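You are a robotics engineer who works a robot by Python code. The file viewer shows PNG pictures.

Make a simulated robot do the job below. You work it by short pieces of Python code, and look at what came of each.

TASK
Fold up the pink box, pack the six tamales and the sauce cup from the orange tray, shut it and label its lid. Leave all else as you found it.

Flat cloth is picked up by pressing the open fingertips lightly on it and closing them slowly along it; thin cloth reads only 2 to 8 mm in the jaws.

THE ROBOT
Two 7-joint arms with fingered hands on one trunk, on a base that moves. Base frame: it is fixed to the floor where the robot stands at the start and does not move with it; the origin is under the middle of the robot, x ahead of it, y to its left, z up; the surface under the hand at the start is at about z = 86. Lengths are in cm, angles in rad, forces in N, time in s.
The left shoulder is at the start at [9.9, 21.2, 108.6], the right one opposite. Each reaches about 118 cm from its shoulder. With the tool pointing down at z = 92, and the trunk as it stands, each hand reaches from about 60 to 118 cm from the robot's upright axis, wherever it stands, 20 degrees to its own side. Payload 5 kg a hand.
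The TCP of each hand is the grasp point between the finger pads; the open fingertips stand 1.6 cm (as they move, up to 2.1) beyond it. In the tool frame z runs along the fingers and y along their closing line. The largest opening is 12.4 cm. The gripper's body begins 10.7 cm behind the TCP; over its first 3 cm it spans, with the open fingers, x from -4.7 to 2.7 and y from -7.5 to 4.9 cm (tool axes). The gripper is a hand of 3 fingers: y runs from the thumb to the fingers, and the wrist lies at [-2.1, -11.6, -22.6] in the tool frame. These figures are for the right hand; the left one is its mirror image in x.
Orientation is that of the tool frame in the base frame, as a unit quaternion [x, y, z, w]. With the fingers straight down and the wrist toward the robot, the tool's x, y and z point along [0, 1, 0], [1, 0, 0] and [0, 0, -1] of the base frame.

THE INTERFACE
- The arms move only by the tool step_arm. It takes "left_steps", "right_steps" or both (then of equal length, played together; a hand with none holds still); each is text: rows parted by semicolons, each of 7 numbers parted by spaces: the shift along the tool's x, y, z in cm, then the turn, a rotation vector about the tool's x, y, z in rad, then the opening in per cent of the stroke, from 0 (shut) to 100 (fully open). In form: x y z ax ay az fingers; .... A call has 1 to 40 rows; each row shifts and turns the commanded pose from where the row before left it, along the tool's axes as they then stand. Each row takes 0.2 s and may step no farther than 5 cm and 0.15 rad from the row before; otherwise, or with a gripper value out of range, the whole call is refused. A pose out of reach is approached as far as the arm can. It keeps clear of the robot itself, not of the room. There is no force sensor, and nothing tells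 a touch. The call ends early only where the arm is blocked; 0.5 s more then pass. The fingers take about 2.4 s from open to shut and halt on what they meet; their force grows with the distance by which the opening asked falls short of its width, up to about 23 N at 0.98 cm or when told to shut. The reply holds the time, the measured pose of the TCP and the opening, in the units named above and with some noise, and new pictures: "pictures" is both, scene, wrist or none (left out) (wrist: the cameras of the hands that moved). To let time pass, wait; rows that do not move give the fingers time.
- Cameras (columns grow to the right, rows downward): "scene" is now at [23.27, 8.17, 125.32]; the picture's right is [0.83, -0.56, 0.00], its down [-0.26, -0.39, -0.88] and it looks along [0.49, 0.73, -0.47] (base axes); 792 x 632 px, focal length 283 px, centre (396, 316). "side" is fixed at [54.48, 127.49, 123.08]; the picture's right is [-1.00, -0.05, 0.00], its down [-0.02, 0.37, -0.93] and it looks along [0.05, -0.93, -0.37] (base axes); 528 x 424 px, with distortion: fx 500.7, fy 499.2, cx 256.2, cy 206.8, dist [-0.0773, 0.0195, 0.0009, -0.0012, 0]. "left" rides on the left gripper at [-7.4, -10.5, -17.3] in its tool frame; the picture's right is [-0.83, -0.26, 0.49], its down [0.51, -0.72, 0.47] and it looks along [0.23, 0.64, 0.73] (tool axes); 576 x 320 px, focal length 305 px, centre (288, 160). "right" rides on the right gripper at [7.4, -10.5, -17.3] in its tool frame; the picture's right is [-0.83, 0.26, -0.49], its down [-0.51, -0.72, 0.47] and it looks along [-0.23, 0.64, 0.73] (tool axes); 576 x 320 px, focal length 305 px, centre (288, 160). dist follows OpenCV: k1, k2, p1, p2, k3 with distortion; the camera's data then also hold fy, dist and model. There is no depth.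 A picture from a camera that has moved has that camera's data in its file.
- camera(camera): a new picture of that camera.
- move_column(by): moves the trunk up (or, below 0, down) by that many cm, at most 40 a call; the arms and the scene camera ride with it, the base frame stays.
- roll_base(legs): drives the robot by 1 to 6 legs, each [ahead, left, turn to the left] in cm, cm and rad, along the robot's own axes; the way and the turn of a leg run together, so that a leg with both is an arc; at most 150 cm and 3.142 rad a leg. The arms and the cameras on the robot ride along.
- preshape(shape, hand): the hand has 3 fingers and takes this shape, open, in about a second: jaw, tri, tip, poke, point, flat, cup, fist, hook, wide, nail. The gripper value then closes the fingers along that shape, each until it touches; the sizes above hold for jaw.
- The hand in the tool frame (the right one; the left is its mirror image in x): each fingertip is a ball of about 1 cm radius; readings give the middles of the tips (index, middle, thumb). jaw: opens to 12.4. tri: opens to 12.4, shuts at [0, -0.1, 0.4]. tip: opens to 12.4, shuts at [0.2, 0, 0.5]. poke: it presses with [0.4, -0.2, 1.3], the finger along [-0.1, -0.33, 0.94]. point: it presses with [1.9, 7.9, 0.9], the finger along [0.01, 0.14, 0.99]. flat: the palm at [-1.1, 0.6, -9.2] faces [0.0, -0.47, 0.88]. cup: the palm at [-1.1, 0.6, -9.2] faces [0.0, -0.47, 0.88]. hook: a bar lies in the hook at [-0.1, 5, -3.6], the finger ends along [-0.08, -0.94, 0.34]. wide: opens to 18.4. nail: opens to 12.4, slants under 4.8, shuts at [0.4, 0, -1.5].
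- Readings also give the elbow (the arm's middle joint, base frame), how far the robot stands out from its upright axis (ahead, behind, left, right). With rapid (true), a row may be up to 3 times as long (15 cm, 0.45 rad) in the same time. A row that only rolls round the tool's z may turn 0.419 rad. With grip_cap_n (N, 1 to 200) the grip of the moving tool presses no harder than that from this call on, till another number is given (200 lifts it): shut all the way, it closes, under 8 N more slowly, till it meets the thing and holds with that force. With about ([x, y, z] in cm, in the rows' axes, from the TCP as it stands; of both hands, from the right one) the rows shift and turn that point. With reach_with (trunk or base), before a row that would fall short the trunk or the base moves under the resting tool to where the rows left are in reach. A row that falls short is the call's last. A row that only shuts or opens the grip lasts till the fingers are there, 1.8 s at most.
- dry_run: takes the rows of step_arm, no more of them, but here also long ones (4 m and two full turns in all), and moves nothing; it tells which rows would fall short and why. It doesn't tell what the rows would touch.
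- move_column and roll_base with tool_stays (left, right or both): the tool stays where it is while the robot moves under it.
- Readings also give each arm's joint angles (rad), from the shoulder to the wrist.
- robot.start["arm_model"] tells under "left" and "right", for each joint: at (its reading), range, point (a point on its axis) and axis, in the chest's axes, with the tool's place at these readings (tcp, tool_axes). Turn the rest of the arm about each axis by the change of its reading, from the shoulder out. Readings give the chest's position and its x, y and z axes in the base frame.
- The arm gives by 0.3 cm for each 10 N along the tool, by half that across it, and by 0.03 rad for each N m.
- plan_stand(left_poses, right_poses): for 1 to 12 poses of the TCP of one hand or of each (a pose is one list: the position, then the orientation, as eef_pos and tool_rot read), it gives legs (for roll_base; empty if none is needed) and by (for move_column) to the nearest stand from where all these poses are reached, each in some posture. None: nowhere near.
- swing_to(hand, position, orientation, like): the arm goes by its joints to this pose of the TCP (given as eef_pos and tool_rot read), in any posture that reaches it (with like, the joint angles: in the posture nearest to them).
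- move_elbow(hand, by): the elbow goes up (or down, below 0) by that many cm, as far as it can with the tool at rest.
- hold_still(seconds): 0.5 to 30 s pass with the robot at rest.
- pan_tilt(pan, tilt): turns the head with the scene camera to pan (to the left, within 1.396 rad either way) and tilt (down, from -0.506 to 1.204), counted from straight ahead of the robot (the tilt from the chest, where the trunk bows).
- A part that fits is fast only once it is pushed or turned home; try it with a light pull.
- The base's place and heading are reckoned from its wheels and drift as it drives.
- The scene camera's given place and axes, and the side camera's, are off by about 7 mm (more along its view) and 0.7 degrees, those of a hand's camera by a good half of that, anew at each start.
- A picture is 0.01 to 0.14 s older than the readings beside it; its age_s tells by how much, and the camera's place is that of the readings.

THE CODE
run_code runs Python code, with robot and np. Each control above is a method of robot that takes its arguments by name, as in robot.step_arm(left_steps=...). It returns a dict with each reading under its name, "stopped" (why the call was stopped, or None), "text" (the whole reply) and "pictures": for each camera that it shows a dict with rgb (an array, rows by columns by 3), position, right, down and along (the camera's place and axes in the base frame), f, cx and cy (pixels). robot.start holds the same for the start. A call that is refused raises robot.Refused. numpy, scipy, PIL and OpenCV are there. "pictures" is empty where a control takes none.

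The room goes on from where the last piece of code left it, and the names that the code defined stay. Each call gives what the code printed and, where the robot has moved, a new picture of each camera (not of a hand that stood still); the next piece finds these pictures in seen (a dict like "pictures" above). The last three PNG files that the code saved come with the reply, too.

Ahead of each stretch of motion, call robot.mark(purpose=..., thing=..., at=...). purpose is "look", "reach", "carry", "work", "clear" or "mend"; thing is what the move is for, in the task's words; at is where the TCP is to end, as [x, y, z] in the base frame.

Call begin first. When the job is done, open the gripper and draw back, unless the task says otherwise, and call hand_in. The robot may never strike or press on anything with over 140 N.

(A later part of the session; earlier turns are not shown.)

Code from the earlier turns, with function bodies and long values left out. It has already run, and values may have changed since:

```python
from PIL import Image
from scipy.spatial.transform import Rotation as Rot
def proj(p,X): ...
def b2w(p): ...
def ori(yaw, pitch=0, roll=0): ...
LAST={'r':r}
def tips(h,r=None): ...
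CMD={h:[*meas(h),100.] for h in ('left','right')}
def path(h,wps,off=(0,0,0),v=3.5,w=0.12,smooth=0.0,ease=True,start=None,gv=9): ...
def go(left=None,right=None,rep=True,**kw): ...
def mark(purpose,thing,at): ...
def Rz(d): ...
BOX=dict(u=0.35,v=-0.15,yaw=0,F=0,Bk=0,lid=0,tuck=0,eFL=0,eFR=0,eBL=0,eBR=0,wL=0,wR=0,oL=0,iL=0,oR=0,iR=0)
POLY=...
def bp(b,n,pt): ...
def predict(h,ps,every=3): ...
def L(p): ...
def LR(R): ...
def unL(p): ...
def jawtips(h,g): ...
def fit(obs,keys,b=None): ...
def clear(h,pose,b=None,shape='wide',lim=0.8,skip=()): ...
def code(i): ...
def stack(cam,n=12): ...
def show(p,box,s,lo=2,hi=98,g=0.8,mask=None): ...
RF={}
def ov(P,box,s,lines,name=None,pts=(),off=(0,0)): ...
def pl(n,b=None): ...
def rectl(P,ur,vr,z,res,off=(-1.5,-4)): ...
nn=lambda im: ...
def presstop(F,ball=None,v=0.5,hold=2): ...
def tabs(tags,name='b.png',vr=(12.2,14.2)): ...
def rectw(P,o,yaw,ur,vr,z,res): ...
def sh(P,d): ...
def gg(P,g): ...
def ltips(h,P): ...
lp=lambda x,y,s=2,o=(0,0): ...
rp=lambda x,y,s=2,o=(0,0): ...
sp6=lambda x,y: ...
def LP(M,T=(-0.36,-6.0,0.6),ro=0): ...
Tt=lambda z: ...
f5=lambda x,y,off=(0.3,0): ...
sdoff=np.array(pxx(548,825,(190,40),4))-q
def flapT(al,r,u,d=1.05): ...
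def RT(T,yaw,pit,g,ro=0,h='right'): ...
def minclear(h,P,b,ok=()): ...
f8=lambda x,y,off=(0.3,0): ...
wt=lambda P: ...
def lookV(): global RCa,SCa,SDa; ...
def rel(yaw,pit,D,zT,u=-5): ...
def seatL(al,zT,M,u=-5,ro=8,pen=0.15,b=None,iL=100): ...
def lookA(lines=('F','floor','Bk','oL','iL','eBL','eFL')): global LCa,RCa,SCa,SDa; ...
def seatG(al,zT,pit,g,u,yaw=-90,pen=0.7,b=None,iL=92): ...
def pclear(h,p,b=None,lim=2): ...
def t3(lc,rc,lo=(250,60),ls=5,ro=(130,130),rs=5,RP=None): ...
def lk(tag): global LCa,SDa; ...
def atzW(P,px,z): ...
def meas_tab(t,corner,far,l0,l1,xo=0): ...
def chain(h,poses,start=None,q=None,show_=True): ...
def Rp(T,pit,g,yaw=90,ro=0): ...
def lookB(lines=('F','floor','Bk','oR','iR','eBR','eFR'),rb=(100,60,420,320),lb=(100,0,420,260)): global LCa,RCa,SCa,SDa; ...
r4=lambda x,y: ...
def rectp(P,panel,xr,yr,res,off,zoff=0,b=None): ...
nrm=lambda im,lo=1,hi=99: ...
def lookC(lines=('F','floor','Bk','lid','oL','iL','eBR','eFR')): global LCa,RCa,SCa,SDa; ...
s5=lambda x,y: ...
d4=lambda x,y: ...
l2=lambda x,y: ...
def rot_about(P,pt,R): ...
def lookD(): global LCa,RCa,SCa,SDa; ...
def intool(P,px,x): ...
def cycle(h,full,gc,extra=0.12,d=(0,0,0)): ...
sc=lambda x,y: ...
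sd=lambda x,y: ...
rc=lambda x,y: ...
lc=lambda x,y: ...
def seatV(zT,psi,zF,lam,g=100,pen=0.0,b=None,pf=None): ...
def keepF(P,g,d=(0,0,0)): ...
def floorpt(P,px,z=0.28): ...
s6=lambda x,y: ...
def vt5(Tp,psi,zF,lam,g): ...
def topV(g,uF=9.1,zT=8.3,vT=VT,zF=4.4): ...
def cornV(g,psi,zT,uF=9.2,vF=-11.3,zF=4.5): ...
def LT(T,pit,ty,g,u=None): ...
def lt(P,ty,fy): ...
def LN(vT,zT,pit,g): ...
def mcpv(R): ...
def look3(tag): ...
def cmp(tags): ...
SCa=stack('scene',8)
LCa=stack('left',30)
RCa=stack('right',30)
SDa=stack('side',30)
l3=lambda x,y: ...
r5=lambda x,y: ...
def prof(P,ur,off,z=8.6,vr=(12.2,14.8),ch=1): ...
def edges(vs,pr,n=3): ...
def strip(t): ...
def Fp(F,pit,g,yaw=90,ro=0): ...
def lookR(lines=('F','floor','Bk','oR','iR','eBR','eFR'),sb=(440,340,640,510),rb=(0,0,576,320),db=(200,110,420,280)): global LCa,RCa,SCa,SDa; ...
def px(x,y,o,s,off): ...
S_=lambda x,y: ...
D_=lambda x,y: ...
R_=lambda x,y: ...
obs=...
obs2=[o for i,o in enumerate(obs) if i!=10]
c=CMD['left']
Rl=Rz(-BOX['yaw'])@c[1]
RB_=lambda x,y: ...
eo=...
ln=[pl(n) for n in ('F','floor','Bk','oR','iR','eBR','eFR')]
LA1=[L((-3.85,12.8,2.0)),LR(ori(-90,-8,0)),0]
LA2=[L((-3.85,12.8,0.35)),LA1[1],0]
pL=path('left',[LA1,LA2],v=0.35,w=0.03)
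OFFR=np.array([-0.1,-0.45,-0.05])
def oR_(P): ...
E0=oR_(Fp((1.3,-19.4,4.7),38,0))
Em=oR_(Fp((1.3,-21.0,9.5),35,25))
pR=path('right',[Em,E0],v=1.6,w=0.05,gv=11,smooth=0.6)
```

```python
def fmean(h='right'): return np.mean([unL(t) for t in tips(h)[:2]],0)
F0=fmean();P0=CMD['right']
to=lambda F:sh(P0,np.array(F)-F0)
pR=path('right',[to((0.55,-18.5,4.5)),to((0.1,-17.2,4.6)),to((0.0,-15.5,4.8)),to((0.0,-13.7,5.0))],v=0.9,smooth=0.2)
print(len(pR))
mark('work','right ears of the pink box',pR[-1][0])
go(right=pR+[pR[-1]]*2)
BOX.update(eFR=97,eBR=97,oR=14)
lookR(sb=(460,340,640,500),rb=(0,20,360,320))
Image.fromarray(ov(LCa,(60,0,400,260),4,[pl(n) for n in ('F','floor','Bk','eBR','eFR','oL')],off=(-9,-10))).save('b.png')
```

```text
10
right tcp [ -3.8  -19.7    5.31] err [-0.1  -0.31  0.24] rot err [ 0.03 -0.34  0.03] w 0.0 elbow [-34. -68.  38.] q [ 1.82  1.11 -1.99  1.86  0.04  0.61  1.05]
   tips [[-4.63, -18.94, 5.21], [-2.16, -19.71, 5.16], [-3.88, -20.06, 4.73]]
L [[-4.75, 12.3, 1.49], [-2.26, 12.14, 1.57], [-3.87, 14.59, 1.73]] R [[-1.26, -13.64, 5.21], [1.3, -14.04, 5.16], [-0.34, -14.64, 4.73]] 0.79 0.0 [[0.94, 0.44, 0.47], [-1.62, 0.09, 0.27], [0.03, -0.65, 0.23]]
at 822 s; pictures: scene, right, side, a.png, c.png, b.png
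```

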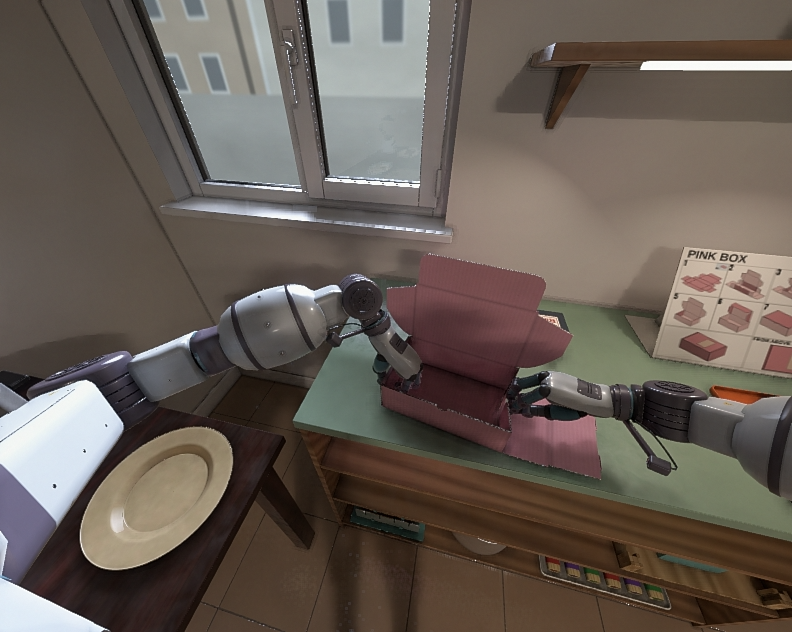

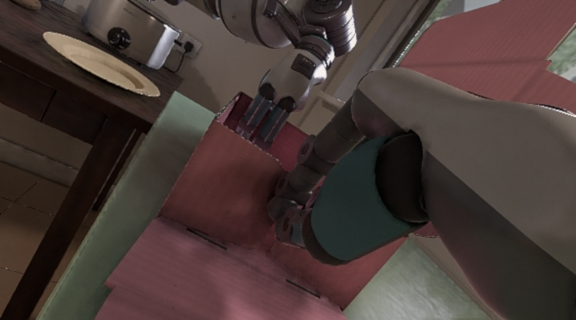

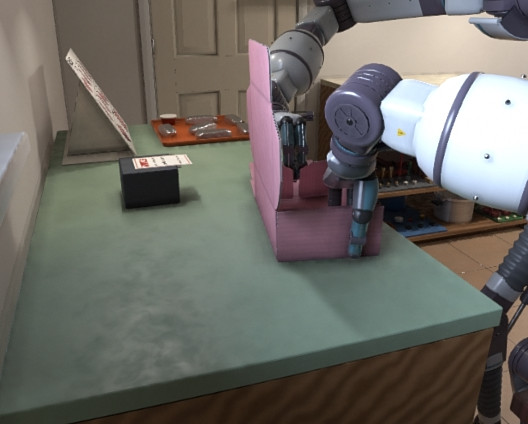

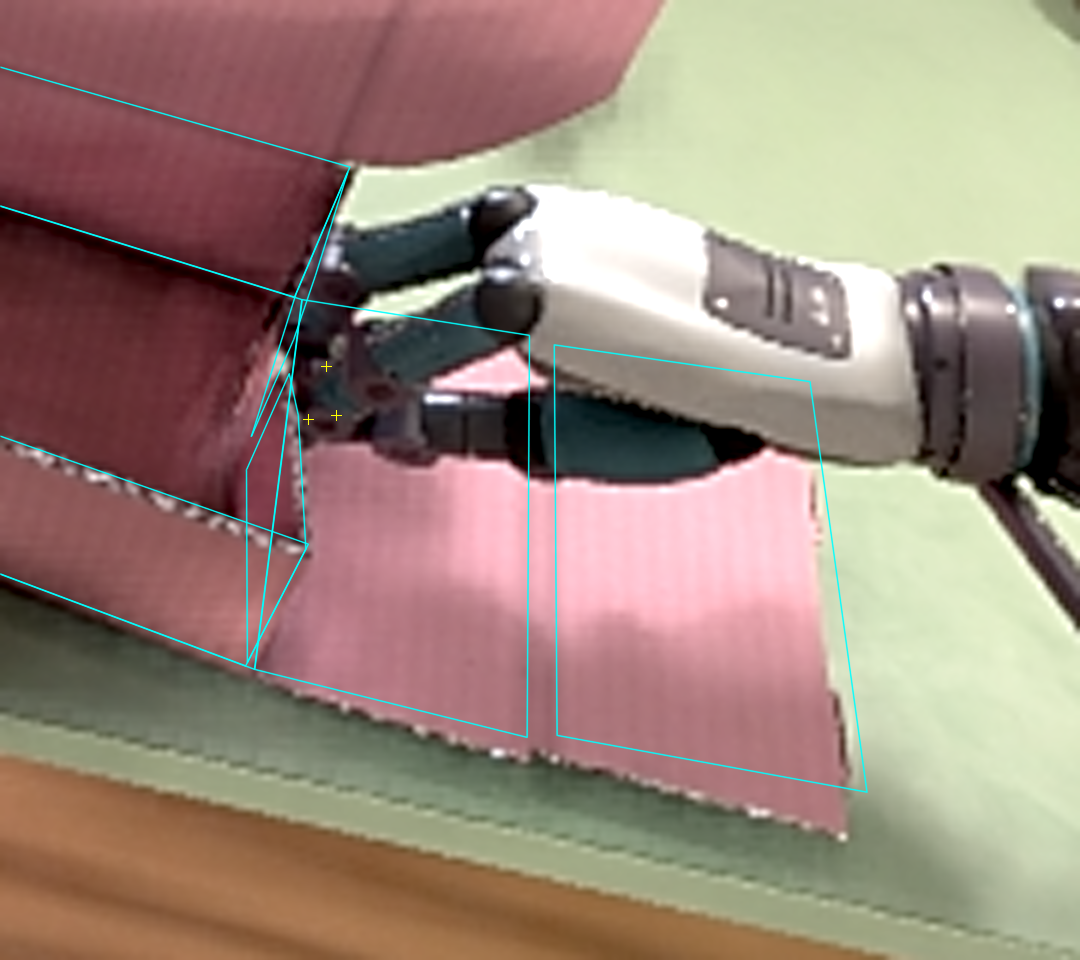

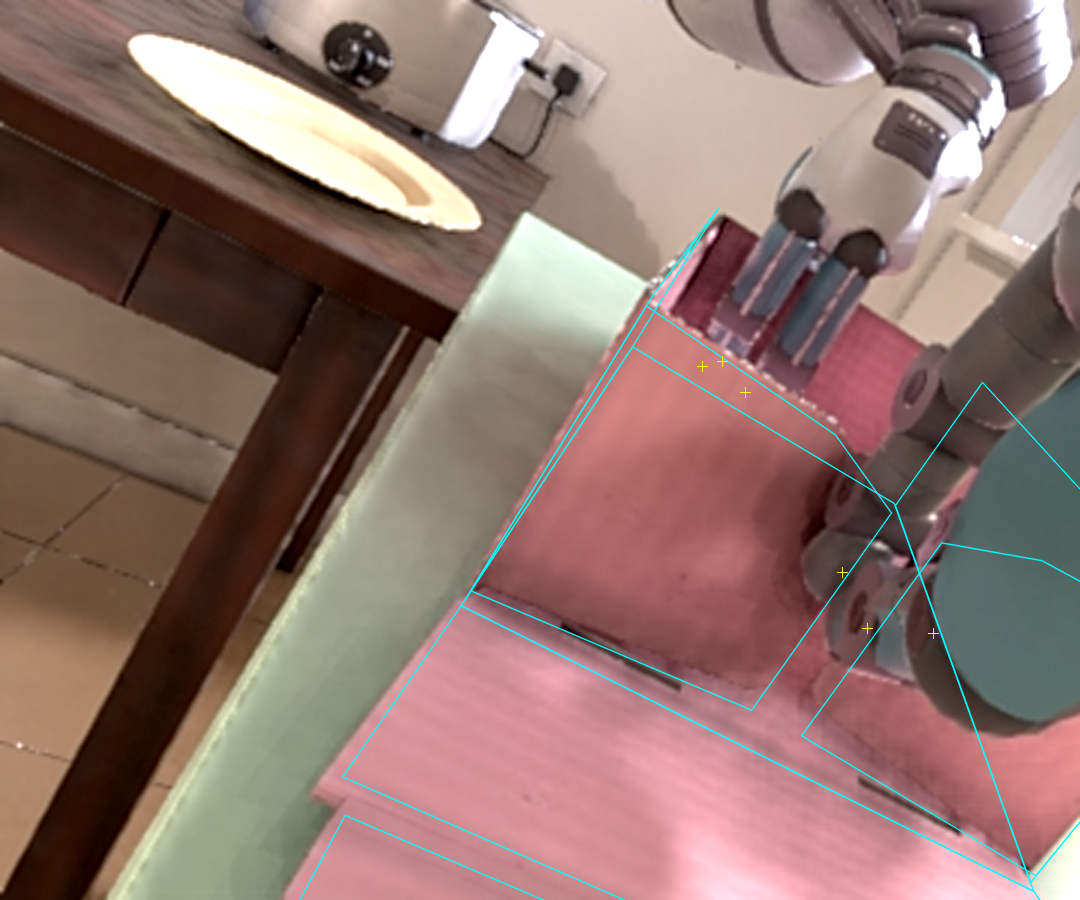

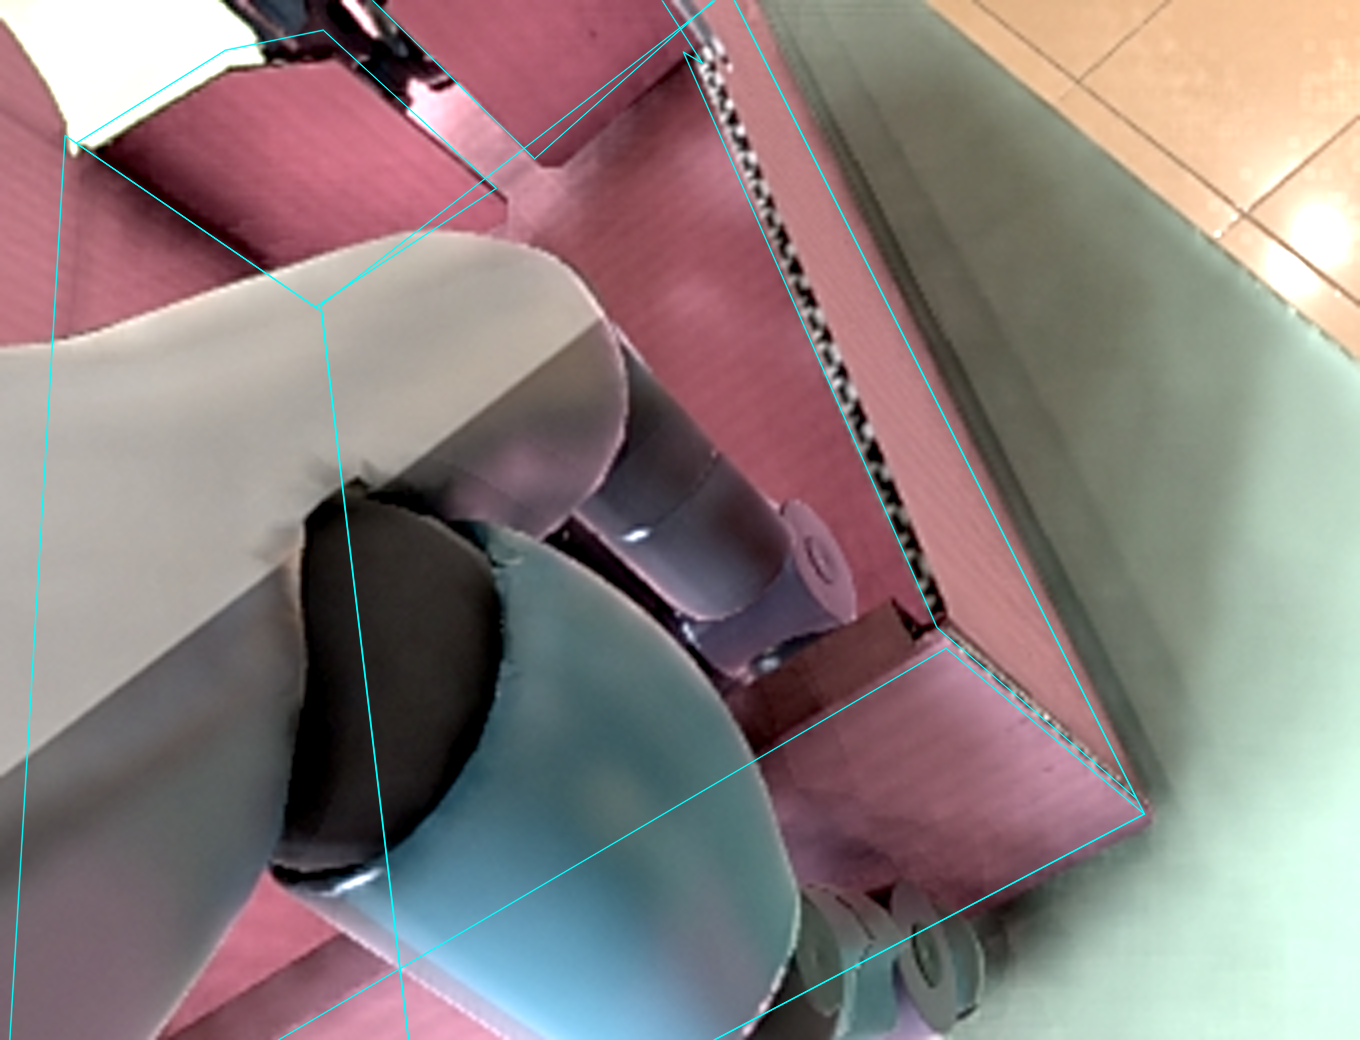

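```python
FT=np.array([-0.34,0.3,0.38])   # mean fingertip of the shut hand, tool frame
OFFR=np.array([-0.1,-0.25,0.03])
def Fc(F,pit,g=0,yaw=90):
    R=ori(yaw,pit);J=jawtips('right',g);t=(J[0]+J[1])/2
    if g<5: t=FT+(t-FT)*g/5
    return [L(np.array(F,float)-R@t)-OFFR,LR(R),g]
BOX.update(eFR=80,eBR=80,oR=7.5,iR=3)
p1=path('right',[Fc((0,-16.4,5.3),38)],v=0.9,ease=False)
p2=path('right',[Fc((-0.6,-26,6.6),42),Fc((-1.0,-33.4,6.0),45),Fc((-1.0,-33.2,3.0),45)],v=2.4,smooth=0.5,start=p1[-1])
pR=p1+p2
print(len(pR),[minclear('right',q,BOX) for q in pR]);predict('right',pR,5)
mark('reach','right side flap of the pink box',pR[-1][0])
go(right=pR)
lookR(sb=(480,370,680,520),rb=(0,20,360,320))
RF['s0l']=stack('left',12);RF['s0l']['r']=LAST['r'];RF['s0s']=stack('side',24)
```

```text
14 [(-0.23, 'f1-eBR'), (-1.0, 'f0-eFR'), (-0.49, 'f0-eFR'), (0.29, 'f0-eFR'), (1.84, 'f1-eBR'), (2.42, 'th1-iR'), (2.26, 'th1-iR'), (2.07, 'th1-iR'), (1.63, 'th1-iR'), (1.34, 'th2-iR'), (1.69, 'th2-iR'), (1.92, 'f0-iR'), (0.96, 'f0-iR'), (0.6, 'f0-iR')]
0 [ -3.8 -20.3   5.2] [ 1.82  1.12 -2.    1.85  0.04  0.62  1.06] e 0.00 m 0.57 bulb,elb,wr [-14. -52.  23.] [-34. -68.  38.] [ -5. -43.  16.]
5 [ -5.  -26.4   6. ] [ 1.83  1.22 -2.01  1.82  0.03  0.76  1.04] e 0.00 m 0.56 bulb,elb,wr [-16. -57.  23.] [-38. -70.  39.] [ -6. -50.  16.]
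10 [ -7.3 -37.1   6.1] [ 1.8   1.34 -2.01  1.7   0.06  1.03  0.97] e 0.00 m 0.56 bulb,elb,wr [-19. -66.  22.] [-44. -72.  39.] [ -9. -61.  14.]
13 [ -7.6 -38.5   3. ] [ 1.74  1.31 -2.02  1.63  0.1   1.07  0.9 ] e 0.00 m 0.55 bulb,elb,wr [-19. -67.  19.] [-43. -72.  38.] [ -9. -63.  11.]
right tcp [ -7.51 -38.82   3.13] err [ 0.06 -0.32  0.1 ] rot err [ 0.19 -0.29  0.05] w 0.0 elbow [-43. -73.  38.] q [ 1.74  1.32 -2.01  1.63  0.1   1.08  0.9 ]
   tips [[-8.36, -38.0, 3.09], [-5.87, -38.81, 3.01], [-7.58, -39.11, 2.51]]
L [[-4.76, 12.29, 1.48], [-2.27, 12.13, 1.56], [-3.87, 14.59, 1.72]] R [[-2.13, -33.05, 3.09], [0.45, -33.47, 3.01], [-1.2, -34.03, 2.51]] 0.79 0.0 [[0.96, 0.46, 0.51], [-1.62, 0.09, 0.27], [0.03, -0.65, 0.23]]
at 826 s; pictures: scene, right, side, a.png, b.png, c.png
```

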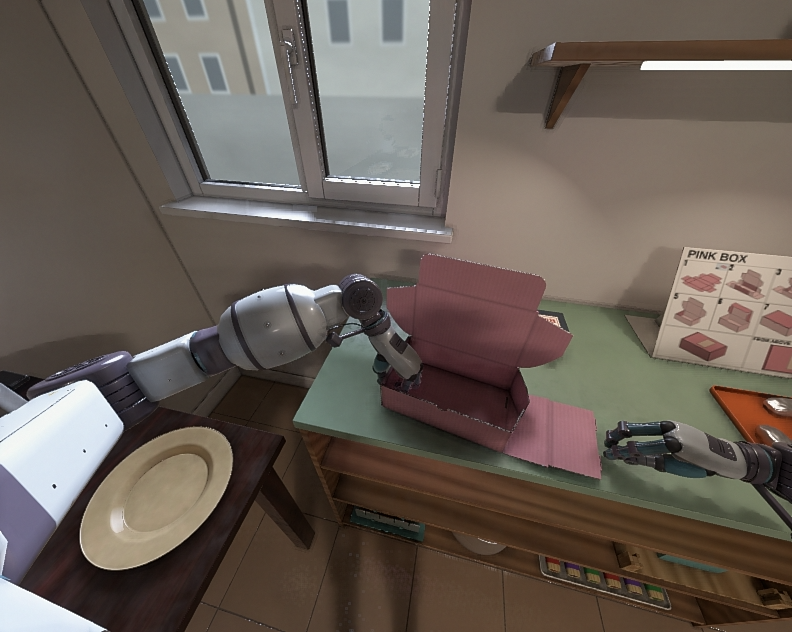

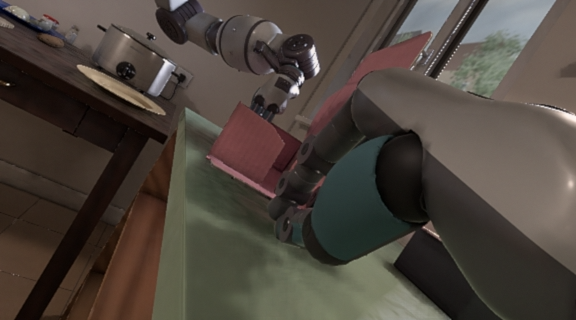

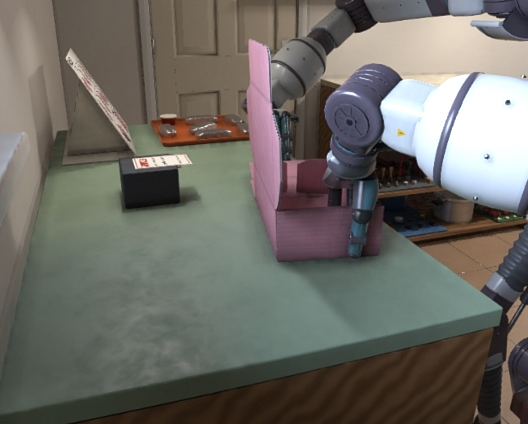

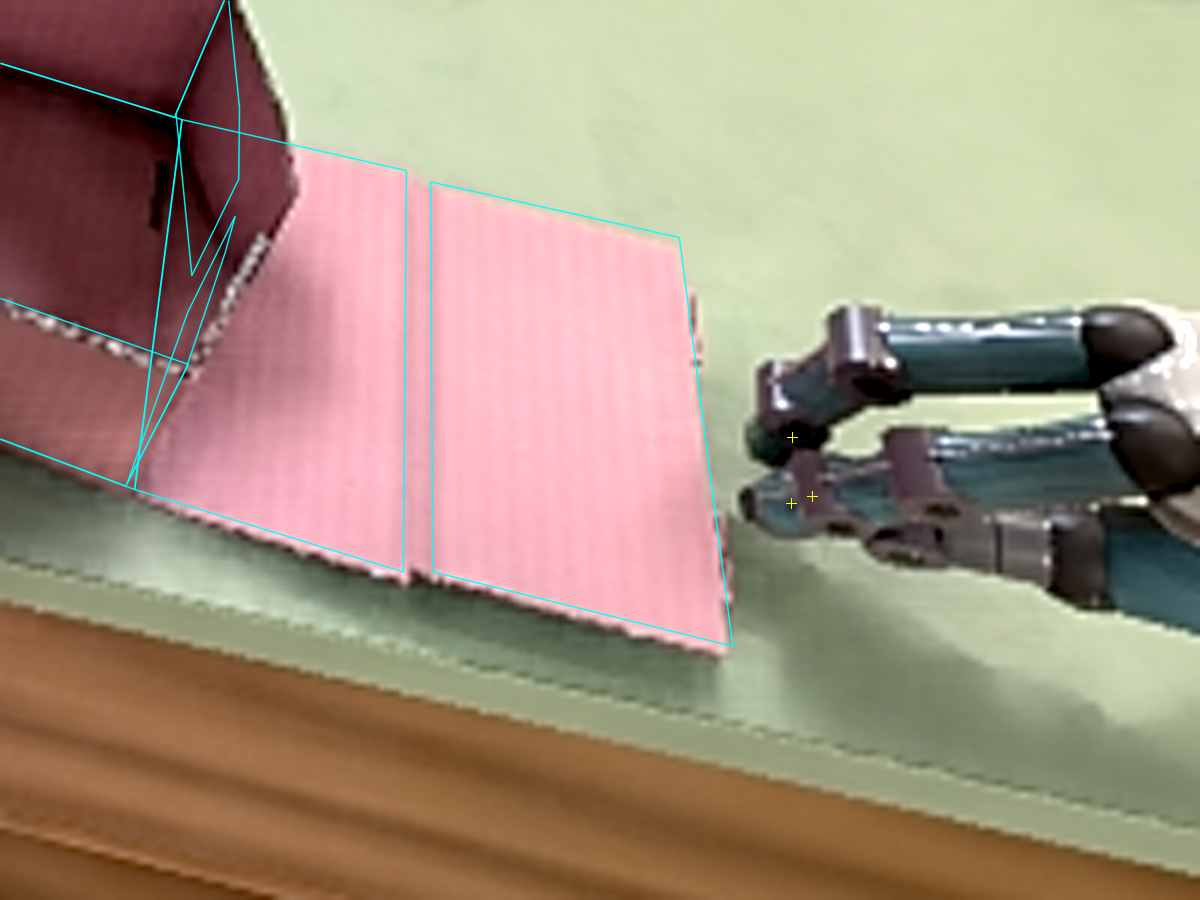

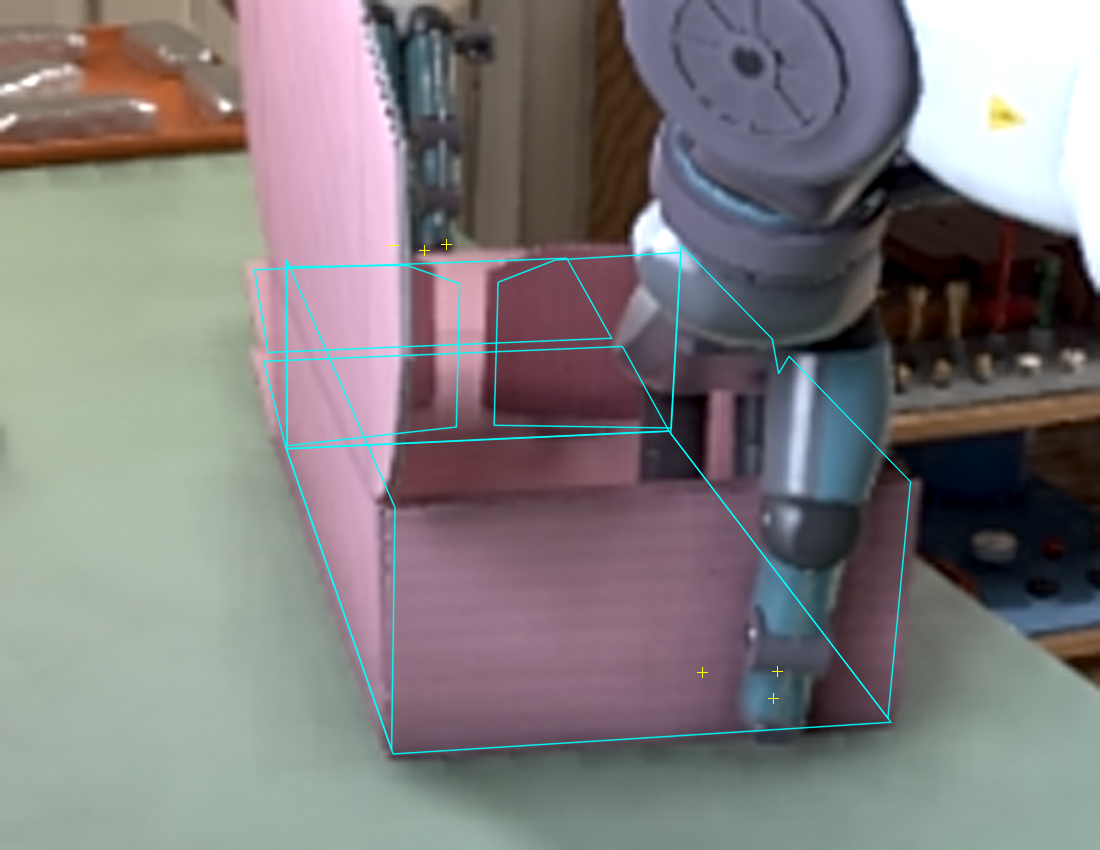

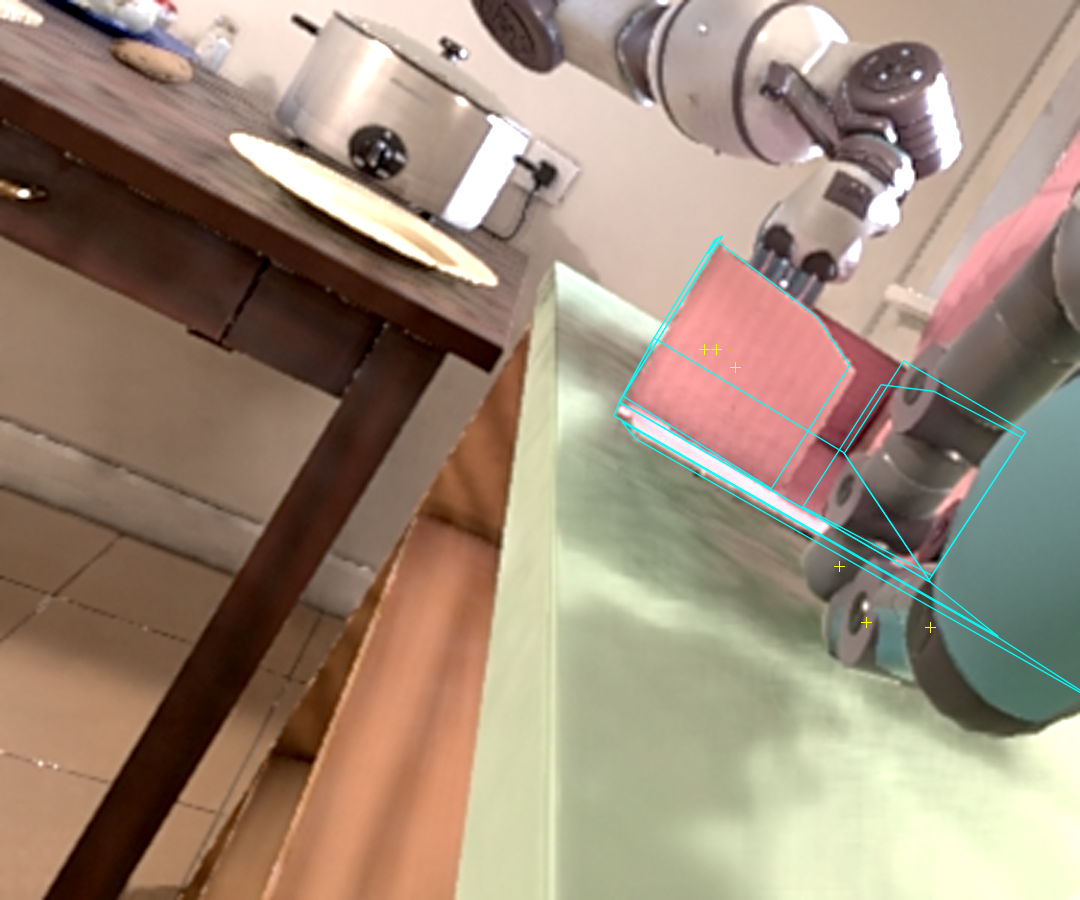

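```python
BOX.update(eFR=72,eBR=65)
p1=path('right',[Fc((-0.6,-33.0,5.6),46),Fc((0.3,-29,6.4),46),Fc((2.05,-21,5.2),47),Fc((2.05,-18.4,4.9),47)],v=2.4,smooth=0.5)
p2=path('right',[Fc((2.05,-13.5,4.6),47),Fc((2.05,-10.3,3.6),47)],v=1.1,smooth=0.3,start=p1[-1],ease=False)
print(len(p1),len(p2),[minclear('right',q,BOX) for q in p1]);print(clear('right',p2[-1],dict(BOX,eBR=132),shape='jaw',lim=1.5))
mark('reach','back right ear of the pink box',p1[-1][0])
go(right=p1[:-1],rep=False)
mark('work','back right ear of the pink box',p2[-1][0])
go(right=p1[-1:]+p2+[p2[-1]])
BOX.update(eBR=132)
lookR(sb=(440,340,620,490),rb=(0,20,360,320))
Image.fromarray(ov(LCa,(60,0,400,260),4,[pl(n) for n in ('F','floor','Bk','eBR','eFR','oL')],off=(-9,-10))).save('b.png')
```

```text
10 8 [(0.85, 'f0-iR'), (1.64, 'f0-iR'), (1.18, 'th2-iR'), (1.27, 'th2-iR'), (1.15, 'th1-iR'), (1.22, 'th1-iR'), (1.28, 'th1-iR'), (1.37, 'th1-iR'), (0.67, 'f0-eBR'), (-0.03, 'f0-eBR')]
{'f0-eBR': 0.78, 'f1-eBR': -0.87, 'th0-eFR': 1.15, 'th1-floor': 1.19, 'th1-oR': 1.25, 'th1-table': 1.48, 'th2-floor': 1.24, 'th2-eBR': 1.32, 'th2-oR': 1.45}
right tcp [ -1.1  -16.47   3.72] err [ 0.07 -0.17  0.11] rot err [-0.33 -0.3  -0.07] w 0.0 elbow [-31. -66.  34.] q [ 1.7   1.02 -1.92  1.74  0.25  0.71  0.84]
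   tips [[-1.95, -15.65, 3.7], [0.54, -16.46, 3.61], [-1.17, -16.74, 3.09]]
L [[-4.75, 12.29, 1.47], [-2.26, 12.13, 1.55], [-3.86, 14.58, 1.71]] R [[0.91, -9.99, 3.7], [3.49, -10.42, 3.61], [1.84, -10.96, 3.09]] 0.78 0.0 [[0.96, 0.46, 0.51], [-1.62, 0.09, 0.27], [0.03, -0.65, 0.23]]
at 830 s; pictures: scene, right, side, a.png, c.png, b.png
```

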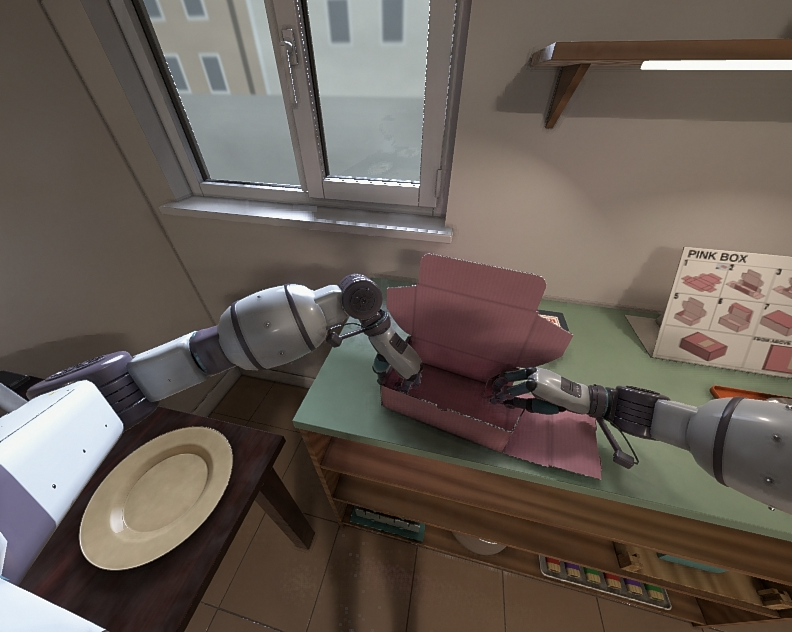

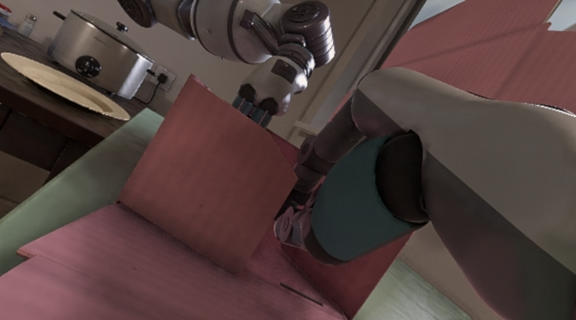

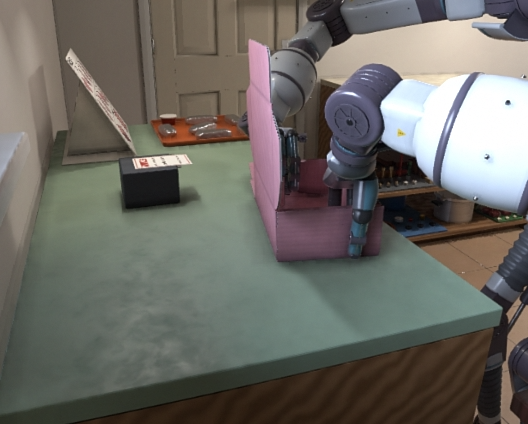

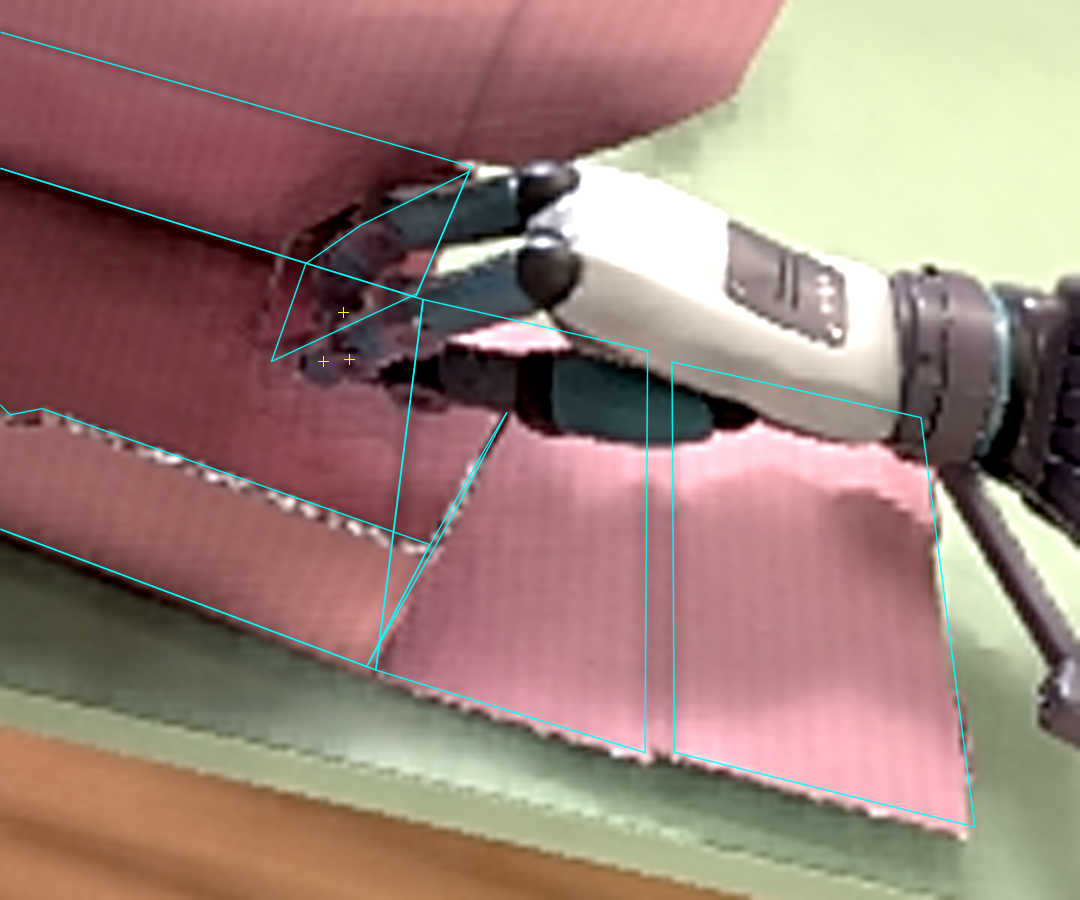

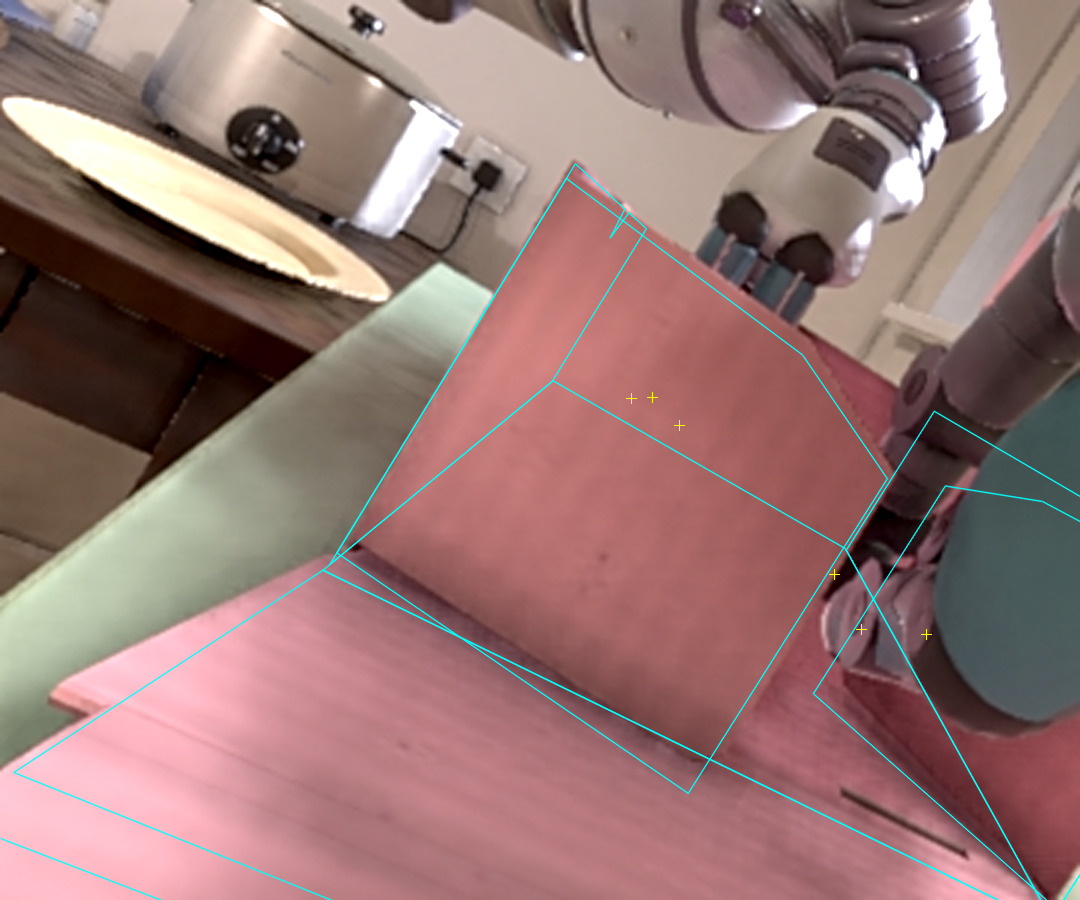

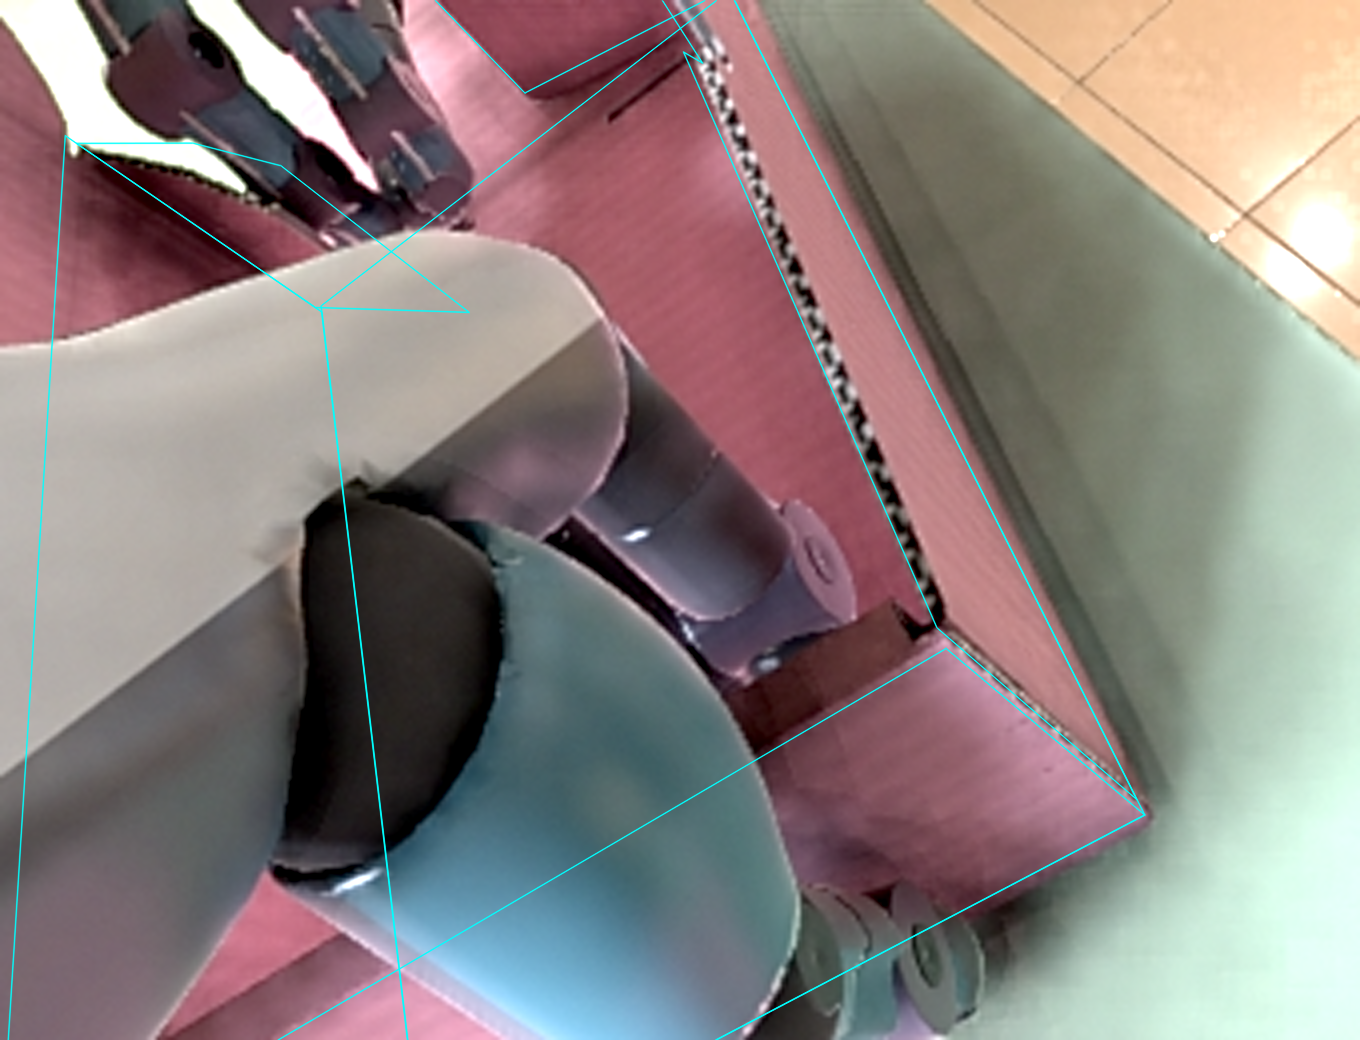

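```python
S2=lambda x,y:px(x,y,(440,340),6,(0.3,0));L2=lambda x,y:px(x,y,(60,0),4,(-9,-10));R2=lambda x,y:px(x,y,(0,20),3,(-1.5,-4))
for e in (135,142,150):
    b=dict(BOX,eBR=e);print(e,[((proj(LCa,b2w(bp(b,'eBR',q)))+(-9,-10)-(60,0))*4).round(0) for q in ((7.6,-5.2),(6.5,-7.5))],[((proj(SCa,b2w(bp(b,'eBR',q)))-(440,340))*6).round(0) for q in ((7.6,-5.2),(6.5,-7.5),(0.3,-7.5))],[((proj(RCa,b2w(bp(b,'eBR',q)))+(-1.5,-4)-(0,20))*3).round(0) for q in ((0.3,-7.0),)])
Image.fromarray(show(SCa,(470,360,540,420),16,hi=90,g=0.7)).save('a.png')
Image.fromarray(show(SDa,(260,120,340,220),10,hi=98)).save('b.png')
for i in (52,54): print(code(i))
```

```text
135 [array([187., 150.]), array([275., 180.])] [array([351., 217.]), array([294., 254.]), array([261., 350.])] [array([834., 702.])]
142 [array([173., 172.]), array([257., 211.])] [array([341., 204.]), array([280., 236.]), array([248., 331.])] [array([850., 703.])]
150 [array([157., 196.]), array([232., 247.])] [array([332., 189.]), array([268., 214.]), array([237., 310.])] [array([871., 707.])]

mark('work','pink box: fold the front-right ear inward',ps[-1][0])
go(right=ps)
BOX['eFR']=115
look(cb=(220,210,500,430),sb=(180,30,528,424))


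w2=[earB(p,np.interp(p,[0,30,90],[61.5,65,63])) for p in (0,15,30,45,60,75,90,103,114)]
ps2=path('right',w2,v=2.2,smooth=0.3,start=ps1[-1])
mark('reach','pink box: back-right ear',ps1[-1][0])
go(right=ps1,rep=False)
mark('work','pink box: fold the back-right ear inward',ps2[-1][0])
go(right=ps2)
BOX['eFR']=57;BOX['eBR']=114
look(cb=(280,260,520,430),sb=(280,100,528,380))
at 830 s; pictures: a.png, b.png
```

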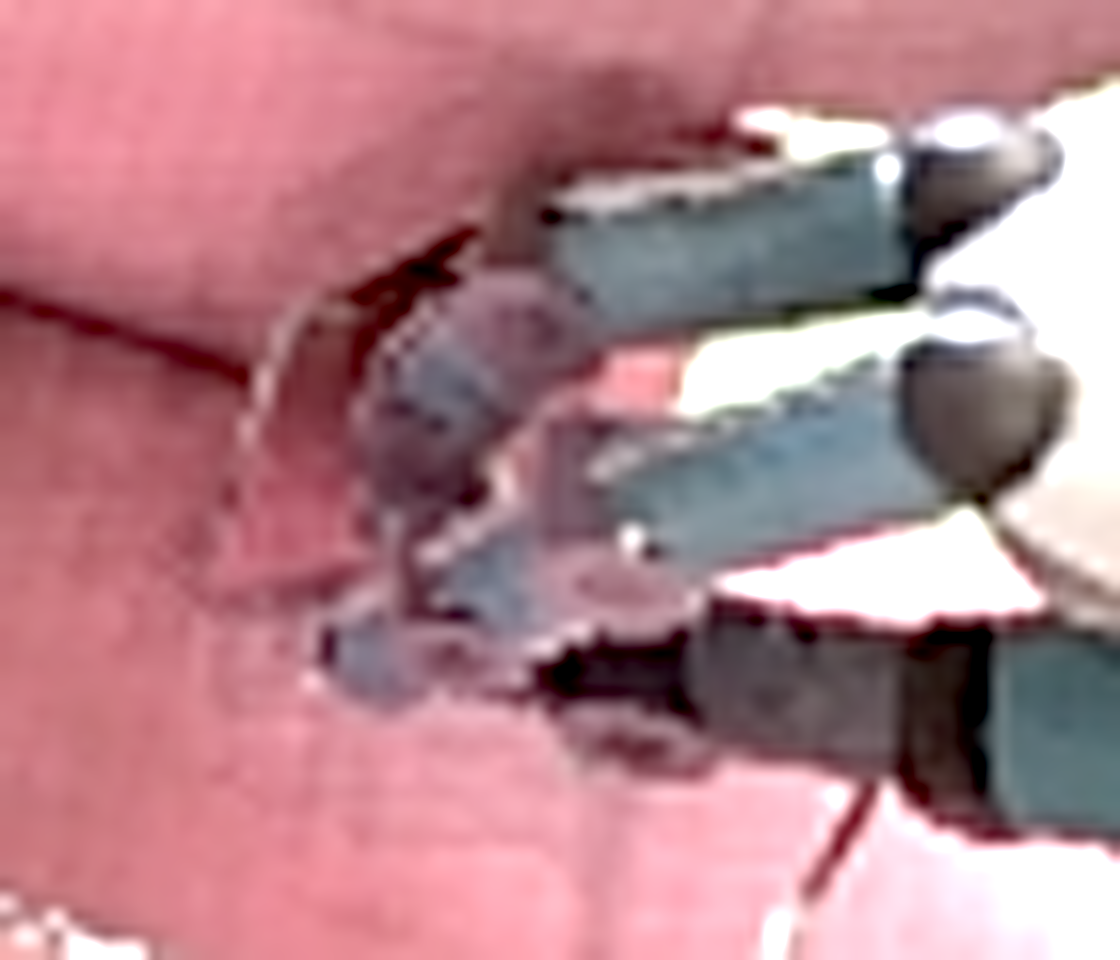

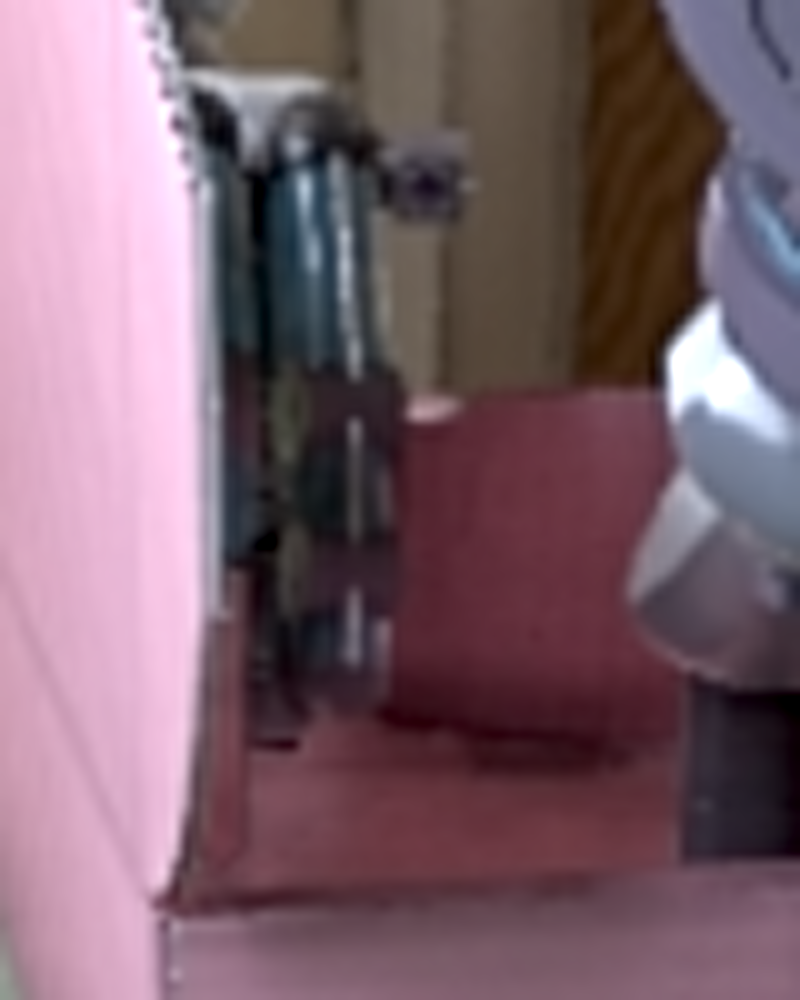

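```python
RF['e0']=SCa;RF['e0l']=LCa;RF['e0d']=SDa
pR=path('right',[sh(CMD['right'],(0.4,0.3,-0.1))],v=0.25,ease=False)
mark('work','back right ear of the pink box',pR[-1][0])
go(right=pR+[pR[-1]])
SCa=stack('scene',10);LCa=stack('left',8);SDa=stack('side',12)
print(LAST['r']['right_fingertips'],[unL(t).round(2).tolist() for t in tips('right')])
Image.fromarray(np.hstack([show(x,(470,360,540,420),10,hi=90,g=0.7) for x in (RF['e0'],SCa)])).save('a.png')
Image.fromarray(np.hstack([show(x,(65,10,165,80),7,hi=90,g=0.7) for x in (RF['e0l'],LCa)])).save('b.png')
Image.fromarray(np.hstack([show(x,(240,30,320,270),4,hi=98) for x in (RF['e0d'],SDa)])).save('c.png')
```

```text
right tcp [ -0.64 -16.37   3.69] err [ 0.1  -0.31  0.18] rot err [-0.16 -0.45 -0.12] w 0.0 elbow [-30. -65.  34.] q [ 1.7   1.01 -1.92  1.73  0.25  0.71  0.84]
   tips [[-1.48, -15.54, 3.67], [1.01, -16.35, 3.58], [-0.7, -16.64, 3.06]]
[[0.96, 0.46, 0.51], [-1.62, 0.09, 0.27], [0.03, -0.65, 0.23]] [[1.36, -9.82, 3.67], [3.94, -10.25, 3.58], [2.29, -10.78, 3.06]]
at 831 s; pictures: scene, right, side, a.png, b.png, c.png
```

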